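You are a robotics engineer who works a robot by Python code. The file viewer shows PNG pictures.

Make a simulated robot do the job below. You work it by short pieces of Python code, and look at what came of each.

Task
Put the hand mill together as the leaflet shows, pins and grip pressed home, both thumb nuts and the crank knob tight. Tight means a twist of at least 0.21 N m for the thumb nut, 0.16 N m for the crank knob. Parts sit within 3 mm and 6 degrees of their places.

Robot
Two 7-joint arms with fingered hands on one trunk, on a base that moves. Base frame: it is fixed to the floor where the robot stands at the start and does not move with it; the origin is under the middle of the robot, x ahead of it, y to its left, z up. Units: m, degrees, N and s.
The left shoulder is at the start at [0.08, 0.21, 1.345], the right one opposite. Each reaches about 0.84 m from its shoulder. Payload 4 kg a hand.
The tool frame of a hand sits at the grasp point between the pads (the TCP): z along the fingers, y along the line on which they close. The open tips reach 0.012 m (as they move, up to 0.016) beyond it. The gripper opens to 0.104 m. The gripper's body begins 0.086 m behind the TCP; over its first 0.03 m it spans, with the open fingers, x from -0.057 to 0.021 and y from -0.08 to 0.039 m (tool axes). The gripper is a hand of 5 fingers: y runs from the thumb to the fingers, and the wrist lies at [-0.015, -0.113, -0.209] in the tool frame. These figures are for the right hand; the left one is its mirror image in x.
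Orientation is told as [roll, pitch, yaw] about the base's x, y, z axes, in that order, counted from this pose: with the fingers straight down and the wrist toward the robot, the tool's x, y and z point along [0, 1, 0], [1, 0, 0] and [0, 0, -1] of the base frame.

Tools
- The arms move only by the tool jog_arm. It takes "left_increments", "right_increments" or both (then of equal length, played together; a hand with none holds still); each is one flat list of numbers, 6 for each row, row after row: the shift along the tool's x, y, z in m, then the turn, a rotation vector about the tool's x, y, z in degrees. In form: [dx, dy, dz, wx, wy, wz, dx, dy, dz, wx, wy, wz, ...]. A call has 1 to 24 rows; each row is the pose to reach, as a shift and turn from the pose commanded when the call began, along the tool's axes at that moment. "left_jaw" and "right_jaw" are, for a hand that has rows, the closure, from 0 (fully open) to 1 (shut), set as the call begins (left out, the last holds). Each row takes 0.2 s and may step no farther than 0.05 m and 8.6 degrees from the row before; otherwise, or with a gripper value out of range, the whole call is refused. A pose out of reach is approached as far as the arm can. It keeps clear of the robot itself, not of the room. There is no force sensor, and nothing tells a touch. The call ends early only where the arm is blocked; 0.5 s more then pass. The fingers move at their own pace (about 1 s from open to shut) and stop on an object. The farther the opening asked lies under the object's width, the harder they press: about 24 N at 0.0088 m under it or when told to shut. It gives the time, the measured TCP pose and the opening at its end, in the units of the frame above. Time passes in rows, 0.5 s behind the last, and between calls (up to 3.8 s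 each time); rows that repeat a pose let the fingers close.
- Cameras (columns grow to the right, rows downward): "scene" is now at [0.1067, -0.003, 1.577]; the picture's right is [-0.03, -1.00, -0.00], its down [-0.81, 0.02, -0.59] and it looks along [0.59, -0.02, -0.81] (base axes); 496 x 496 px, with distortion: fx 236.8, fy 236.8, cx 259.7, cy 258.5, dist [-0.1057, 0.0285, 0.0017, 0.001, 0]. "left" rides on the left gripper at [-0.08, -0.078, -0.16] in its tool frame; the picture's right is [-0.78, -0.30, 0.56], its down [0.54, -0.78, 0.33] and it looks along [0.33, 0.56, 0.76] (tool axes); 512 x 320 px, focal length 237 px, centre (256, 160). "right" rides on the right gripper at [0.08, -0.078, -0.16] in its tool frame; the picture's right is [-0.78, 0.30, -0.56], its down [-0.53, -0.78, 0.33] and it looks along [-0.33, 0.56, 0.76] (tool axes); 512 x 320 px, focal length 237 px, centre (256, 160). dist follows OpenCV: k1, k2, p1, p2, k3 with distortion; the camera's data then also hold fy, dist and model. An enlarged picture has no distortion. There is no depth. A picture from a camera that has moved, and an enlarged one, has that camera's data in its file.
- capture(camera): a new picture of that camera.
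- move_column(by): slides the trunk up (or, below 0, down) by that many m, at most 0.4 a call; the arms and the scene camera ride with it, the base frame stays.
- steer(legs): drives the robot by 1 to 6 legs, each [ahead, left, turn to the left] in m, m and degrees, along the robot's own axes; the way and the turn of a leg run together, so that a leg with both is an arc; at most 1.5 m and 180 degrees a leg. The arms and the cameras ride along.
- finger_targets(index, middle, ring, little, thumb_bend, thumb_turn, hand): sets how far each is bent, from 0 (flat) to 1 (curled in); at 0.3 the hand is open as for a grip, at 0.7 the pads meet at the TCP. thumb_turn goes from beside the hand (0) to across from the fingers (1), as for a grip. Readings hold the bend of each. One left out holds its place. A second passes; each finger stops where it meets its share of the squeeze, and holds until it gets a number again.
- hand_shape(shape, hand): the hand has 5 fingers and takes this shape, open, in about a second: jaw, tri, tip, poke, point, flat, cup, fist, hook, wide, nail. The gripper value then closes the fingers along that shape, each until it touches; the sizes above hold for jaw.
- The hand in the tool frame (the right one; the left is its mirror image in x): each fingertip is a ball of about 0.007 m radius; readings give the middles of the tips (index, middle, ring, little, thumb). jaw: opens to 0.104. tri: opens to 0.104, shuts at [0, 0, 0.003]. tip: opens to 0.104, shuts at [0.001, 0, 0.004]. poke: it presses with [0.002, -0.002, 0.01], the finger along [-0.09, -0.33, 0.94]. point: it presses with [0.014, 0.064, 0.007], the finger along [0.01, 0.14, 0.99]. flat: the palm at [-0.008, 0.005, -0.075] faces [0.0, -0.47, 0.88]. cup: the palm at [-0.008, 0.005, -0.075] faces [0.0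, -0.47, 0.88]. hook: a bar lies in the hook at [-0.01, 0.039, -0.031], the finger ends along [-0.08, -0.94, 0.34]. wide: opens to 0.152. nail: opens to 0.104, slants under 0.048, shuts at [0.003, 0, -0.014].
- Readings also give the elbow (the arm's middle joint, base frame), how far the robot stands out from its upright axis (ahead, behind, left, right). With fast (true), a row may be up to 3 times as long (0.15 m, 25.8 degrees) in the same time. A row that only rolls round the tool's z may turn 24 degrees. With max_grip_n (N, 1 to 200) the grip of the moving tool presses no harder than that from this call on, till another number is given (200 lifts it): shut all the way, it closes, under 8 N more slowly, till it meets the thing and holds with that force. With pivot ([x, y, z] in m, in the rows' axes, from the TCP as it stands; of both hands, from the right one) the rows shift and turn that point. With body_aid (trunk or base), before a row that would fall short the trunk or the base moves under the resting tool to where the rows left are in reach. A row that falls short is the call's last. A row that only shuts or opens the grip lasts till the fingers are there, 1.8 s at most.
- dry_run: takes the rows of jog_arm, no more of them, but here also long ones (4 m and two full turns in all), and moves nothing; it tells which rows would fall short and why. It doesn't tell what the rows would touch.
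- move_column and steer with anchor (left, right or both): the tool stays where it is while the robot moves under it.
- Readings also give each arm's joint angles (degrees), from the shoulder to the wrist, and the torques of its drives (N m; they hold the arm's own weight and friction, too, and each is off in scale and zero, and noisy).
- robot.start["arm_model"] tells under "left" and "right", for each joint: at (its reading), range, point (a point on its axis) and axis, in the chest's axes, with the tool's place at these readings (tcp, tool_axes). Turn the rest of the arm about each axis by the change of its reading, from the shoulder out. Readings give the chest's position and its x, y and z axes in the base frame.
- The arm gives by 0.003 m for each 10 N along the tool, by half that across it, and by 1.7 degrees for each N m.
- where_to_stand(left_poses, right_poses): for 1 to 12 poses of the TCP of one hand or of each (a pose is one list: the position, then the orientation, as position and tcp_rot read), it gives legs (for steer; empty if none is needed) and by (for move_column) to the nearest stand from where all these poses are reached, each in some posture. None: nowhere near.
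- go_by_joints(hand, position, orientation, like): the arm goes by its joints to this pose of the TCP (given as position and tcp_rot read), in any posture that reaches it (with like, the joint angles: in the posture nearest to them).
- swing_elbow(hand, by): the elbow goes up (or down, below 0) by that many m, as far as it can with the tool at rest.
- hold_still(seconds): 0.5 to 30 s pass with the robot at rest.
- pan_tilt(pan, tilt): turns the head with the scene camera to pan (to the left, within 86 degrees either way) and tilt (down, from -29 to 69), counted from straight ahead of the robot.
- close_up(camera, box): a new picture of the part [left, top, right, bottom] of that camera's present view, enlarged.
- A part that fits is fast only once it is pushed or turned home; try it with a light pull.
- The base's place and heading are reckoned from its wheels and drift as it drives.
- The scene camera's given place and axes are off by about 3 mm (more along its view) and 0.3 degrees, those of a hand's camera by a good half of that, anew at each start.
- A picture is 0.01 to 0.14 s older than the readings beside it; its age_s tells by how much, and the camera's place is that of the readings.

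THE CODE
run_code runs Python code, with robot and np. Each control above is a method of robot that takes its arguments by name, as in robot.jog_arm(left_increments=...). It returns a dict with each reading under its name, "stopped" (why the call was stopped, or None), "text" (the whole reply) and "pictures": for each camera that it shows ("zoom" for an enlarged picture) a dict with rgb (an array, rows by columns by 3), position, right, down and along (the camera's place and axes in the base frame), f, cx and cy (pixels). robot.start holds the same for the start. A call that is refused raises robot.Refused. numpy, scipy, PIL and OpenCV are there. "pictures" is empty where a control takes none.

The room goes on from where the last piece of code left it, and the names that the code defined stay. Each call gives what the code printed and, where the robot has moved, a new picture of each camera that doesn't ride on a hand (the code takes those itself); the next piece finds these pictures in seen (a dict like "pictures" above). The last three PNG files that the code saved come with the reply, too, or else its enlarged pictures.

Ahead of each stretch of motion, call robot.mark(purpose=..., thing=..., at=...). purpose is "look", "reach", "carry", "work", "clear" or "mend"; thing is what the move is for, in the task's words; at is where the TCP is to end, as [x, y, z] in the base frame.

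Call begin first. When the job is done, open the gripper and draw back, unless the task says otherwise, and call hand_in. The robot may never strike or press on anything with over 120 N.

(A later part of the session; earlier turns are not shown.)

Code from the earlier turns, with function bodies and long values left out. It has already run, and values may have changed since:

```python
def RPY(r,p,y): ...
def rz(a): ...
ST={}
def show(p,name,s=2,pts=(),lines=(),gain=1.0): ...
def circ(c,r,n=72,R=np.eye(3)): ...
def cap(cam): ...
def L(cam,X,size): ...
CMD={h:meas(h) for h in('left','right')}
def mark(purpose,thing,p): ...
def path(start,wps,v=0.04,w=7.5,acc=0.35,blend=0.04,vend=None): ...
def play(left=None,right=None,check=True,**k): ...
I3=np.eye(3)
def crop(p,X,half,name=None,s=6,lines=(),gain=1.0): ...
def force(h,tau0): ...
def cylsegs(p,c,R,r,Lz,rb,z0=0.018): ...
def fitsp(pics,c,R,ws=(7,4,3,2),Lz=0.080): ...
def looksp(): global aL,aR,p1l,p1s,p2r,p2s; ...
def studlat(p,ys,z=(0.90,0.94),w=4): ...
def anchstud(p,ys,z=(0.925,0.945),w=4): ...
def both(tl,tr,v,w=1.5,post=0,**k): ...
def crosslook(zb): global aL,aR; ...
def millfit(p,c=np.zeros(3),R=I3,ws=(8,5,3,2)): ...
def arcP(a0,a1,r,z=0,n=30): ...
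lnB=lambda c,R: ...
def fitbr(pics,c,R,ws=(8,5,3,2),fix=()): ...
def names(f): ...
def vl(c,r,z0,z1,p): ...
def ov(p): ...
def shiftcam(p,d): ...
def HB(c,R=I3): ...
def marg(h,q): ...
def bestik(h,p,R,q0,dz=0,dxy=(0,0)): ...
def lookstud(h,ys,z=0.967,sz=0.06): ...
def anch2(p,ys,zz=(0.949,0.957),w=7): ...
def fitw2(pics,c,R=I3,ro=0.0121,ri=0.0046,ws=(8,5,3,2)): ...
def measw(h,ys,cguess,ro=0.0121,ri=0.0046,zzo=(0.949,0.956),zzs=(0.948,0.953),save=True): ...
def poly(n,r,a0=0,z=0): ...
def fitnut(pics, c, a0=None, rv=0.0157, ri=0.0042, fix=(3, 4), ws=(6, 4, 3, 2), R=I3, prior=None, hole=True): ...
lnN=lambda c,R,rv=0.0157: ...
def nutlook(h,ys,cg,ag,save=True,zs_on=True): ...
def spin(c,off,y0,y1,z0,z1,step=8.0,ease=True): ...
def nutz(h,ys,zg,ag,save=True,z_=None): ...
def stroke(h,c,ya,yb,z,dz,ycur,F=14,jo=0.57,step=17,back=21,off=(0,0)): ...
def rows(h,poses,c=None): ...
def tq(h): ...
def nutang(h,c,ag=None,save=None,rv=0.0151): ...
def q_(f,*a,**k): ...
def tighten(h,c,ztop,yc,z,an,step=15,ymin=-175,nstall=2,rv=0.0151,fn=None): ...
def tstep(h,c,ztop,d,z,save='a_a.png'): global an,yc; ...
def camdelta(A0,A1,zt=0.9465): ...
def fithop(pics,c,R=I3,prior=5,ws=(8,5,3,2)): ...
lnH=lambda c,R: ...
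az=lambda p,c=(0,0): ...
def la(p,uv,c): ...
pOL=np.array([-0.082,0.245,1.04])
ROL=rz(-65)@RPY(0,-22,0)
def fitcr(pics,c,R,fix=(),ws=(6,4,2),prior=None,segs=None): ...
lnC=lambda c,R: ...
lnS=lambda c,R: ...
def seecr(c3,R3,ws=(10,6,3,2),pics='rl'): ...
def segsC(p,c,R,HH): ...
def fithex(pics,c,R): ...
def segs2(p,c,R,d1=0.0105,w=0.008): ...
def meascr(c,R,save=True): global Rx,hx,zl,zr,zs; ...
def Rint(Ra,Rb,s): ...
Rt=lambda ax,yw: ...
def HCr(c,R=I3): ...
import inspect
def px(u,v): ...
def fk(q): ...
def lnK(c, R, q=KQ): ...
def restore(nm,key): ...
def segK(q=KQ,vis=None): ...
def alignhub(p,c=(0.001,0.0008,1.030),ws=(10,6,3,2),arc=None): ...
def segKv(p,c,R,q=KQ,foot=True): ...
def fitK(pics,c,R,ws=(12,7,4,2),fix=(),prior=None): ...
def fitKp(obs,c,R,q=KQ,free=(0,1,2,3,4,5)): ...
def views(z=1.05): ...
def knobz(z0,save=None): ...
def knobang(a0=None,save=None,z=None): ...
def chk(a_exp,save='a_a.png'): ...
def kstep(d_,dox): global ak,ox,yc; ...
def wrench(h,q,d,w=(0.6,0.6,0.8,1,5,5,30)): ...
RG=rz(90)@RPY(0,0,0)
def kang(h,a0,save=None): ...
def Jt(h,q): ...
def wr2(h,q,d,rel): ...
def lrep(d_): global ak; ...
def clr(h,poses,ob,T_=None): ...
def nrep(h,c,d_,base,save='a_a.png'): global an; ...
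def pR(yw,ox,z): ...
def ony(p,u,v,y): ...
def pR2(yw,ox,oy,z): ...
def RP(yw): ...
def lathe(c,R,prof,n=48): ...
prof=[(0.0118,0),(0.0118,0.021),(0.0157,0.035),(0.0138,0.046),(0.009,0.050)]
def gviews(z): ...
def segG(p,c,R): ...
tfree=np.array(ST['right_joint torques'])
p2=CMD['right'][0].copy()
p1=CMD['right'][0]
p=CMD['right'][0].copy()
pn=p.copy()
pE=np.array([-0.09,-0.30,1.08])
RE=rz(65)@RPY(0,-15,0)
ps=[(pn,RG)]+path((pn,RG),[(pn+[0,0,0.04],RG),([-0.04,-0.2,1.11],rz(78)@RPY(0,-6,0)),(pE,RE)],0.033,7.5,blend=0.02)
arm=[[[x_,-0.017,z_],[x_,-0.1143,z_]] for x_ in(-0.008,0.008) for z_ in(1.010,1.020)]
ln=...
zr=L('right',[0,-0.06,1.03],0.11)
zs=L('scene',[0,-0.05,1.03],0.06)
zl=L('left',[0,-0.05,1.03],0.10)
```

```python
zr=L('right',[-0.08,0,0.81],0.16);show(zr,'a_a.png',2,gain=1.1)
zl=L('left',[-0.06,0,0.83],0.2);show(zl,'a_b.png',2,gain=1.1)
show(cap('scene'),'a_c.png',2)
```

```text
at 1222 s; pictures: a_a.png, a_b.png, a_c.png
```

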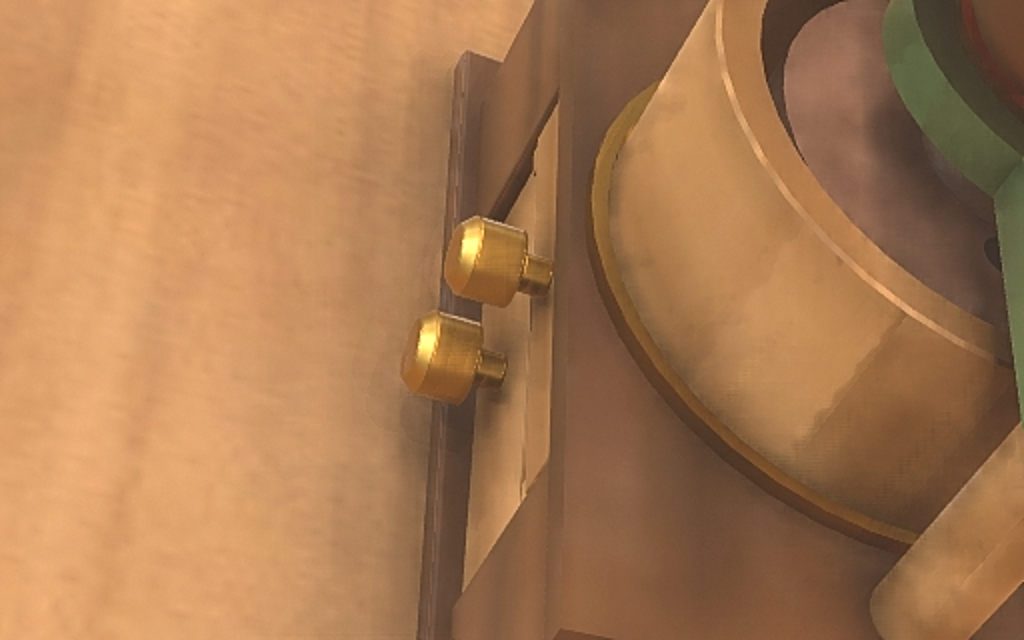

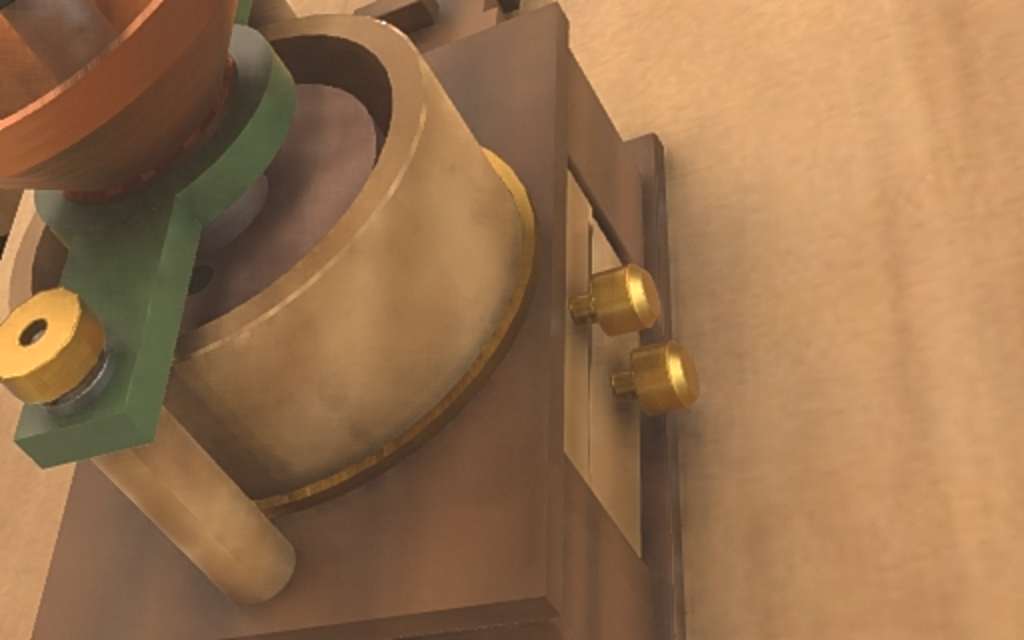

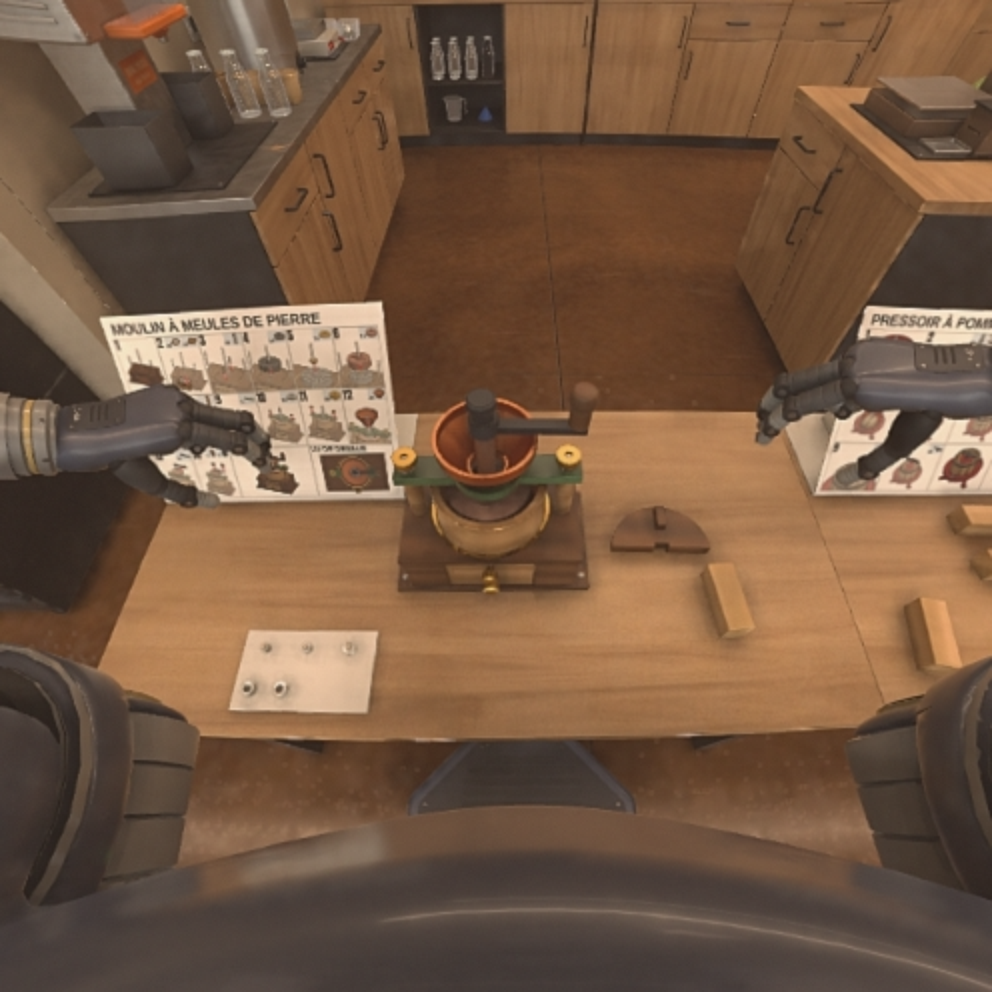

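```python
zr=L('right',[0,-0.065,1.03],0.11);zs=L('scene',[0,-0.055,1.03],0.03);zl=L('left',[0,-0.065,1.035],0.09)
show(zr,'a_a.png',2,gain=1.5);show(zs,'a_b.png',2,gain=1.3);show(zl,'a_c.png',2,gain=1.4)
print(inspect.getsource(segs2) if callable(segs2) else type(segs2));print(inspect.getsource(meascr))
```

```text
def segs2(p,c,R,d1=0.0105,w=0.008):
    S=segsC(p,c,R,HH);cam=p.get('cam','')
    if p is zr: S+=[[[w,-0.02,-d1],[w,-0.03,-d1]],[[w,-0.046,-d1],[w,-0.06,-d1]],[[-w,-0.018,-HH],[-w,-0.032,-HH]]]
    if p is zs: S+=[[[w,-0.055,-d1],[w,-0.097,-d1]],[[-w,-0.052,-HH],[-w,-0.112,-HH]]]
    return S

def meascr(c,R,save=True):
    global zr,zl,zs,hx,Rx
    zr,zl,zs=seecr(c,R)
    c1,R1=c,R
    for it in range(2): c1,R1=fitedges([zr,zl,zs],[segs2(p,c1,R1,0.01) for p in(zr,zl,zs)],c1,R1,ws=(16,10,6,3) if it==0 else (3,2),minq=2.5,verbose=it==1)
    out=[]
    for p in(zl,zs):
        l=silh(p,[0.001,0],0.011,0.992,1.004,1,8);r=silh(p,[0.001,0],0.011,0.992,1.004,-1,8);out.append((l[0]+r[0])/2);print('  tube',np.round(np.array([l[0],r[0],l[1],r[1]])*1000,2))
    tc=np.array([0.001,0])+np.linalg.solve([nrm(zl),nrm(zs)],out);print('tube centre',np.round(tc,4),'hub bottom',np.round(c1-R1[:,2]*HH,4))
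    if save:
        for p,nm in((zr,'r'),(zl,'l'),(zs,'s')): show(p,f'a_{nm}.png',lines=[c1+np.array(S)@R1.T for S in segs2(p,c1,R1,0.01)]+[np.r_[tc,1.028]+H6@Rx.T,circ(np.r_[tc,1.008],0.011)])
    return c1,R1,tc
at 1222 s; pictures: a_a.png, a_b.png, a_c.png
```

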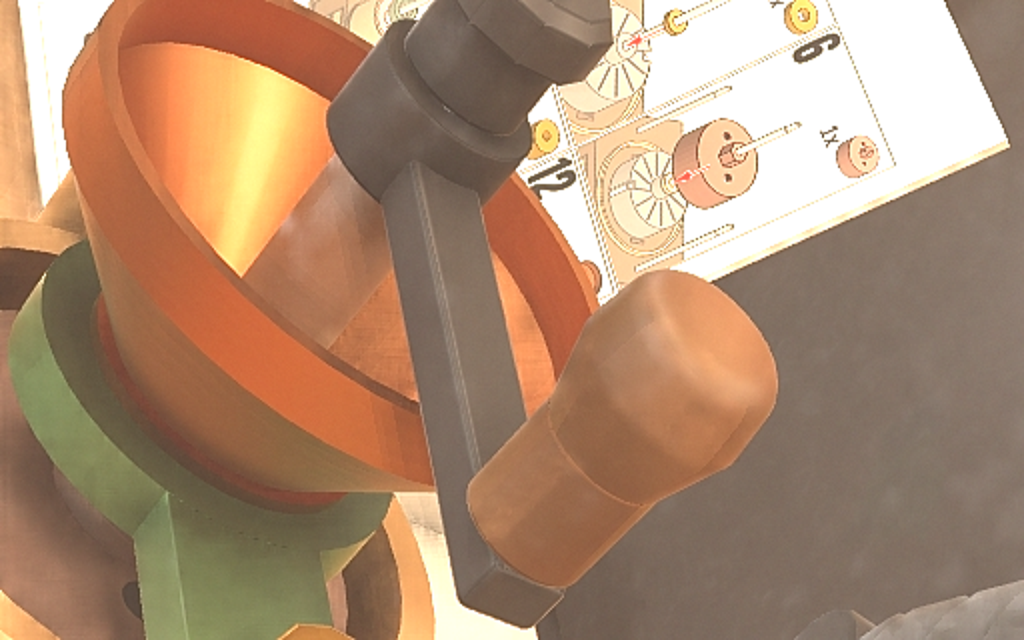

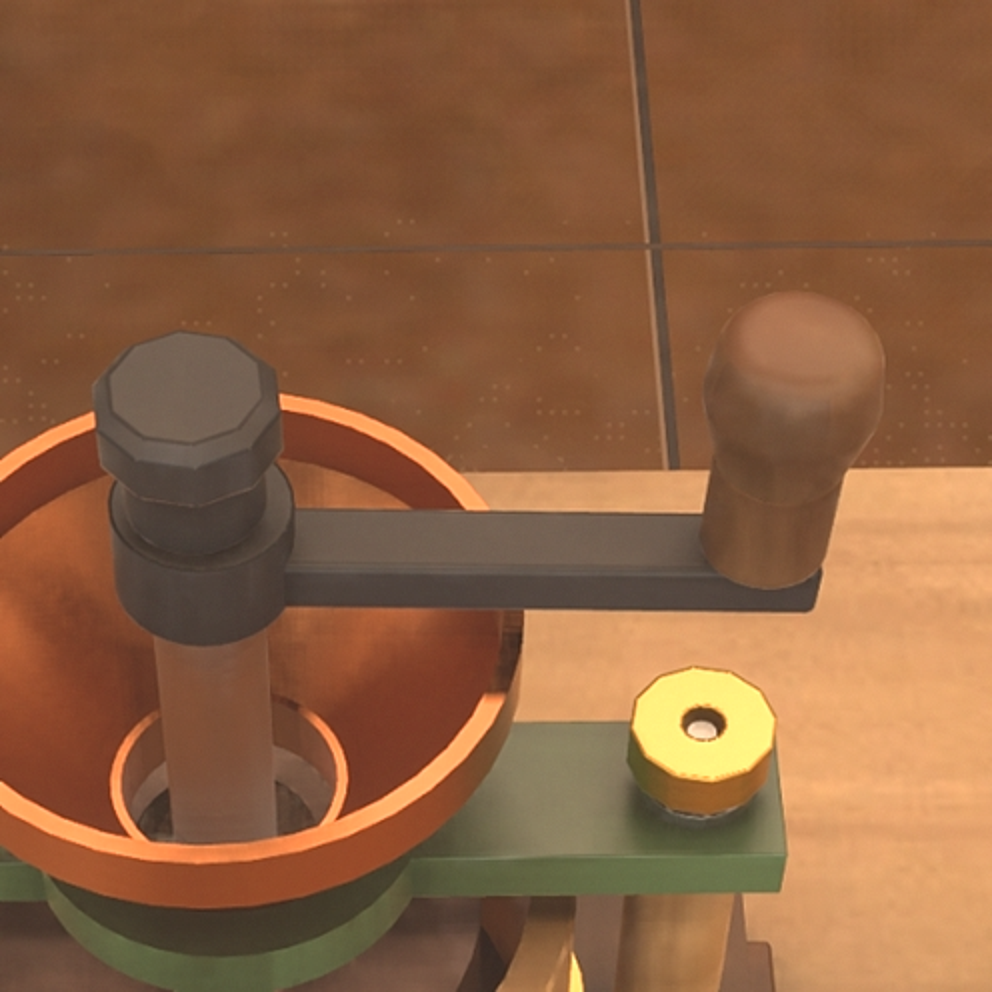

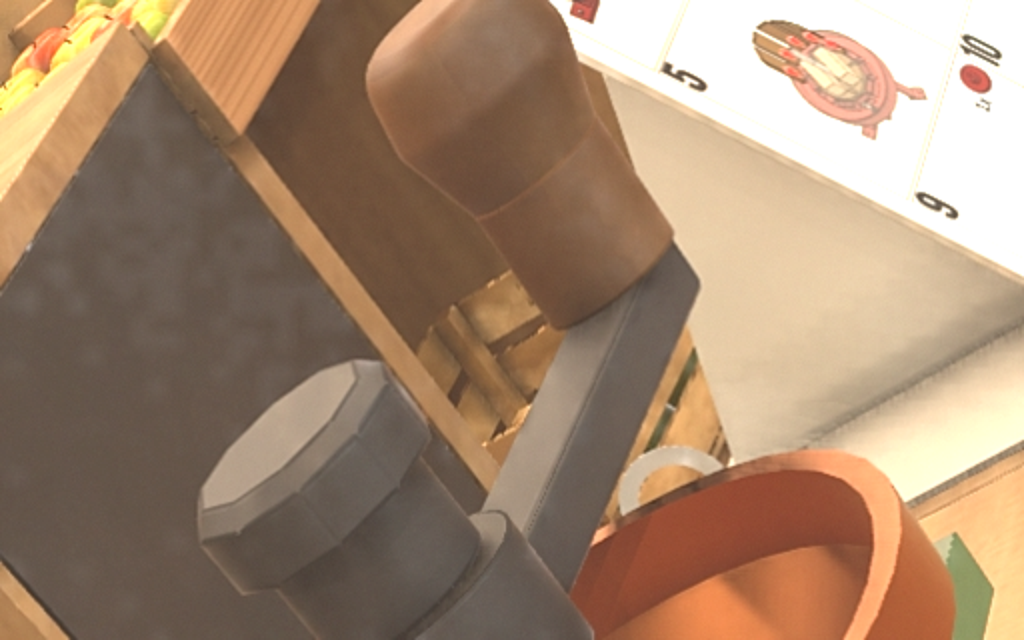

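```python
pLe=pOL+[-0.04,0.06,0.03];pRe=CMD['right'][0]+[-0.04,-0.05,0.0]
mark('clear','hand mill',pRe)
a=path(CMD['left'],[(pLe,ROL)],0.03,7.5);b=path(CMD['right'],[(pRe,RE)],0.03,7.5)
n=max(len(a),len(b));a+=[a[-1]]*(n-len(a));b+=[b[-1]]*(n-len(b))
play(left=a,right=b,lj=0.0,rj=0.0)
zs=L('scene',[0,0,0.93],0.22);show(zs,'a_a.png',2,gain=1.15)
zc=L('scene',[-0.21,0.24,0.77],0.12);show(zc,'a_b.png',2)
```

```text
L [-0.1245  0.3052  1.0685] [  0.2 -22.2 -65.1] err mm [-2.5  0.2 -1.5] deg [-0.1 -0.3 -0. ] w 0.1037 elb [-0.44  0.44  1.05]
R [-0.1287 -0.3507  1.0816] [  0.4 -15.1  65.2] err mm [ 1.3 -0.7  1.6] deg [0.3 0.3 0.3] w 0.1015 elb [-0.43 -0.53  1.09]
at 1223 s; pictures: scene, a_a.png, a_b.png
```

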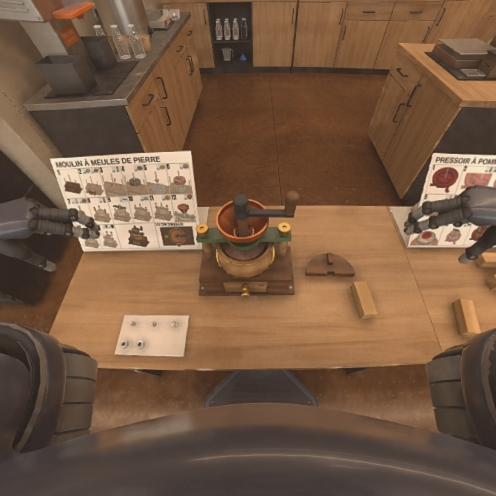

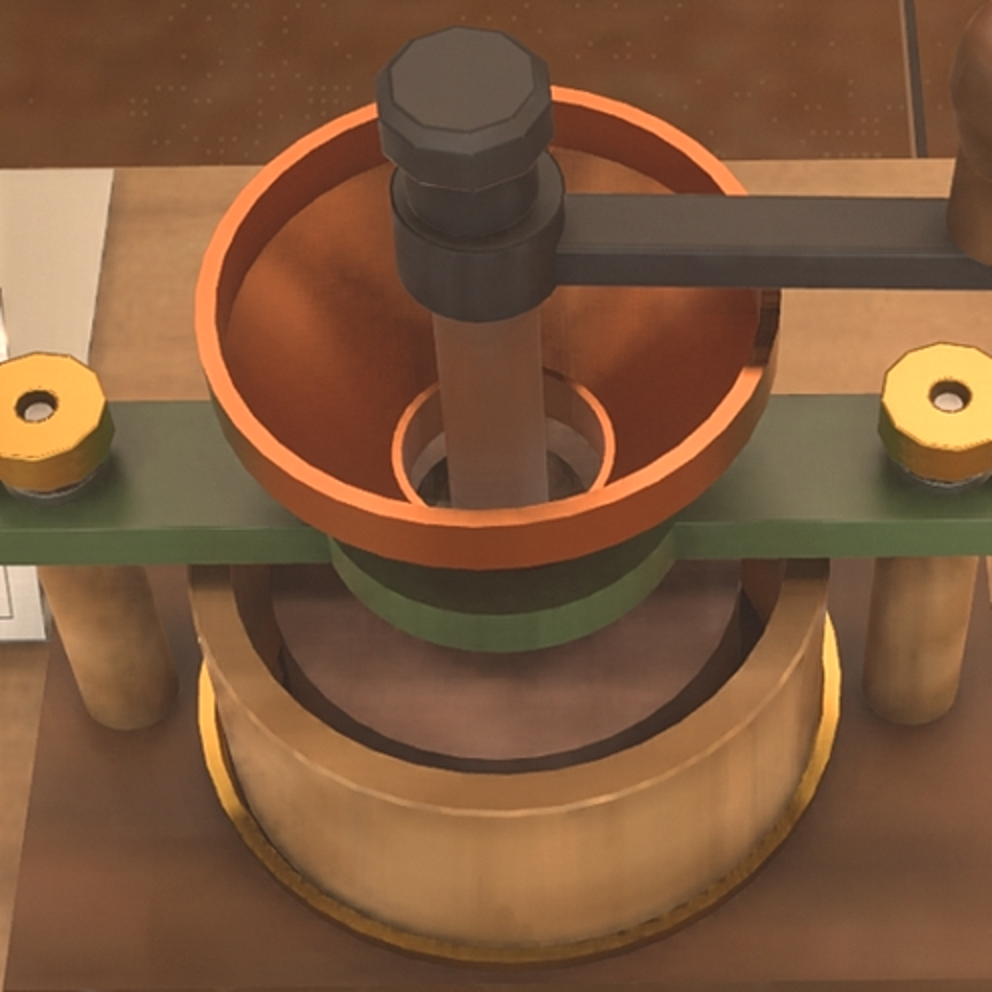

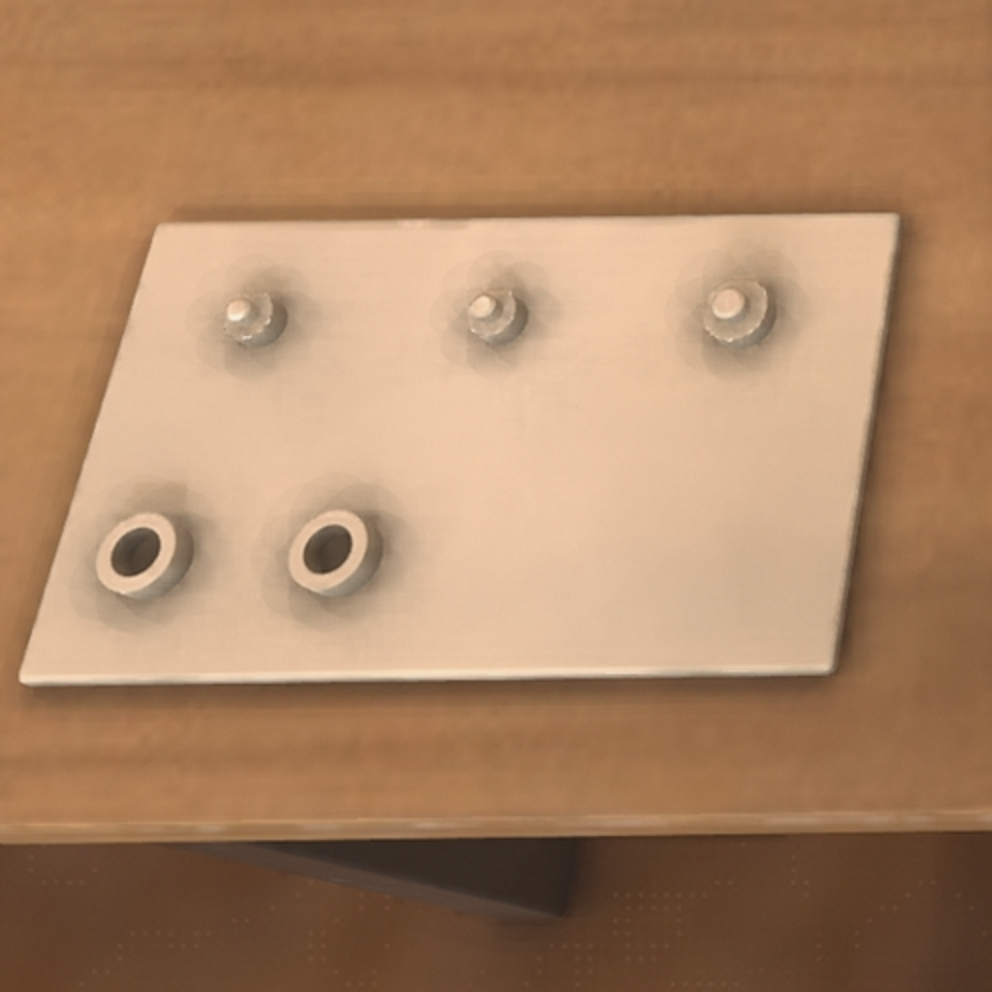

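Request:
hand_in()

```text
Handed in.
```

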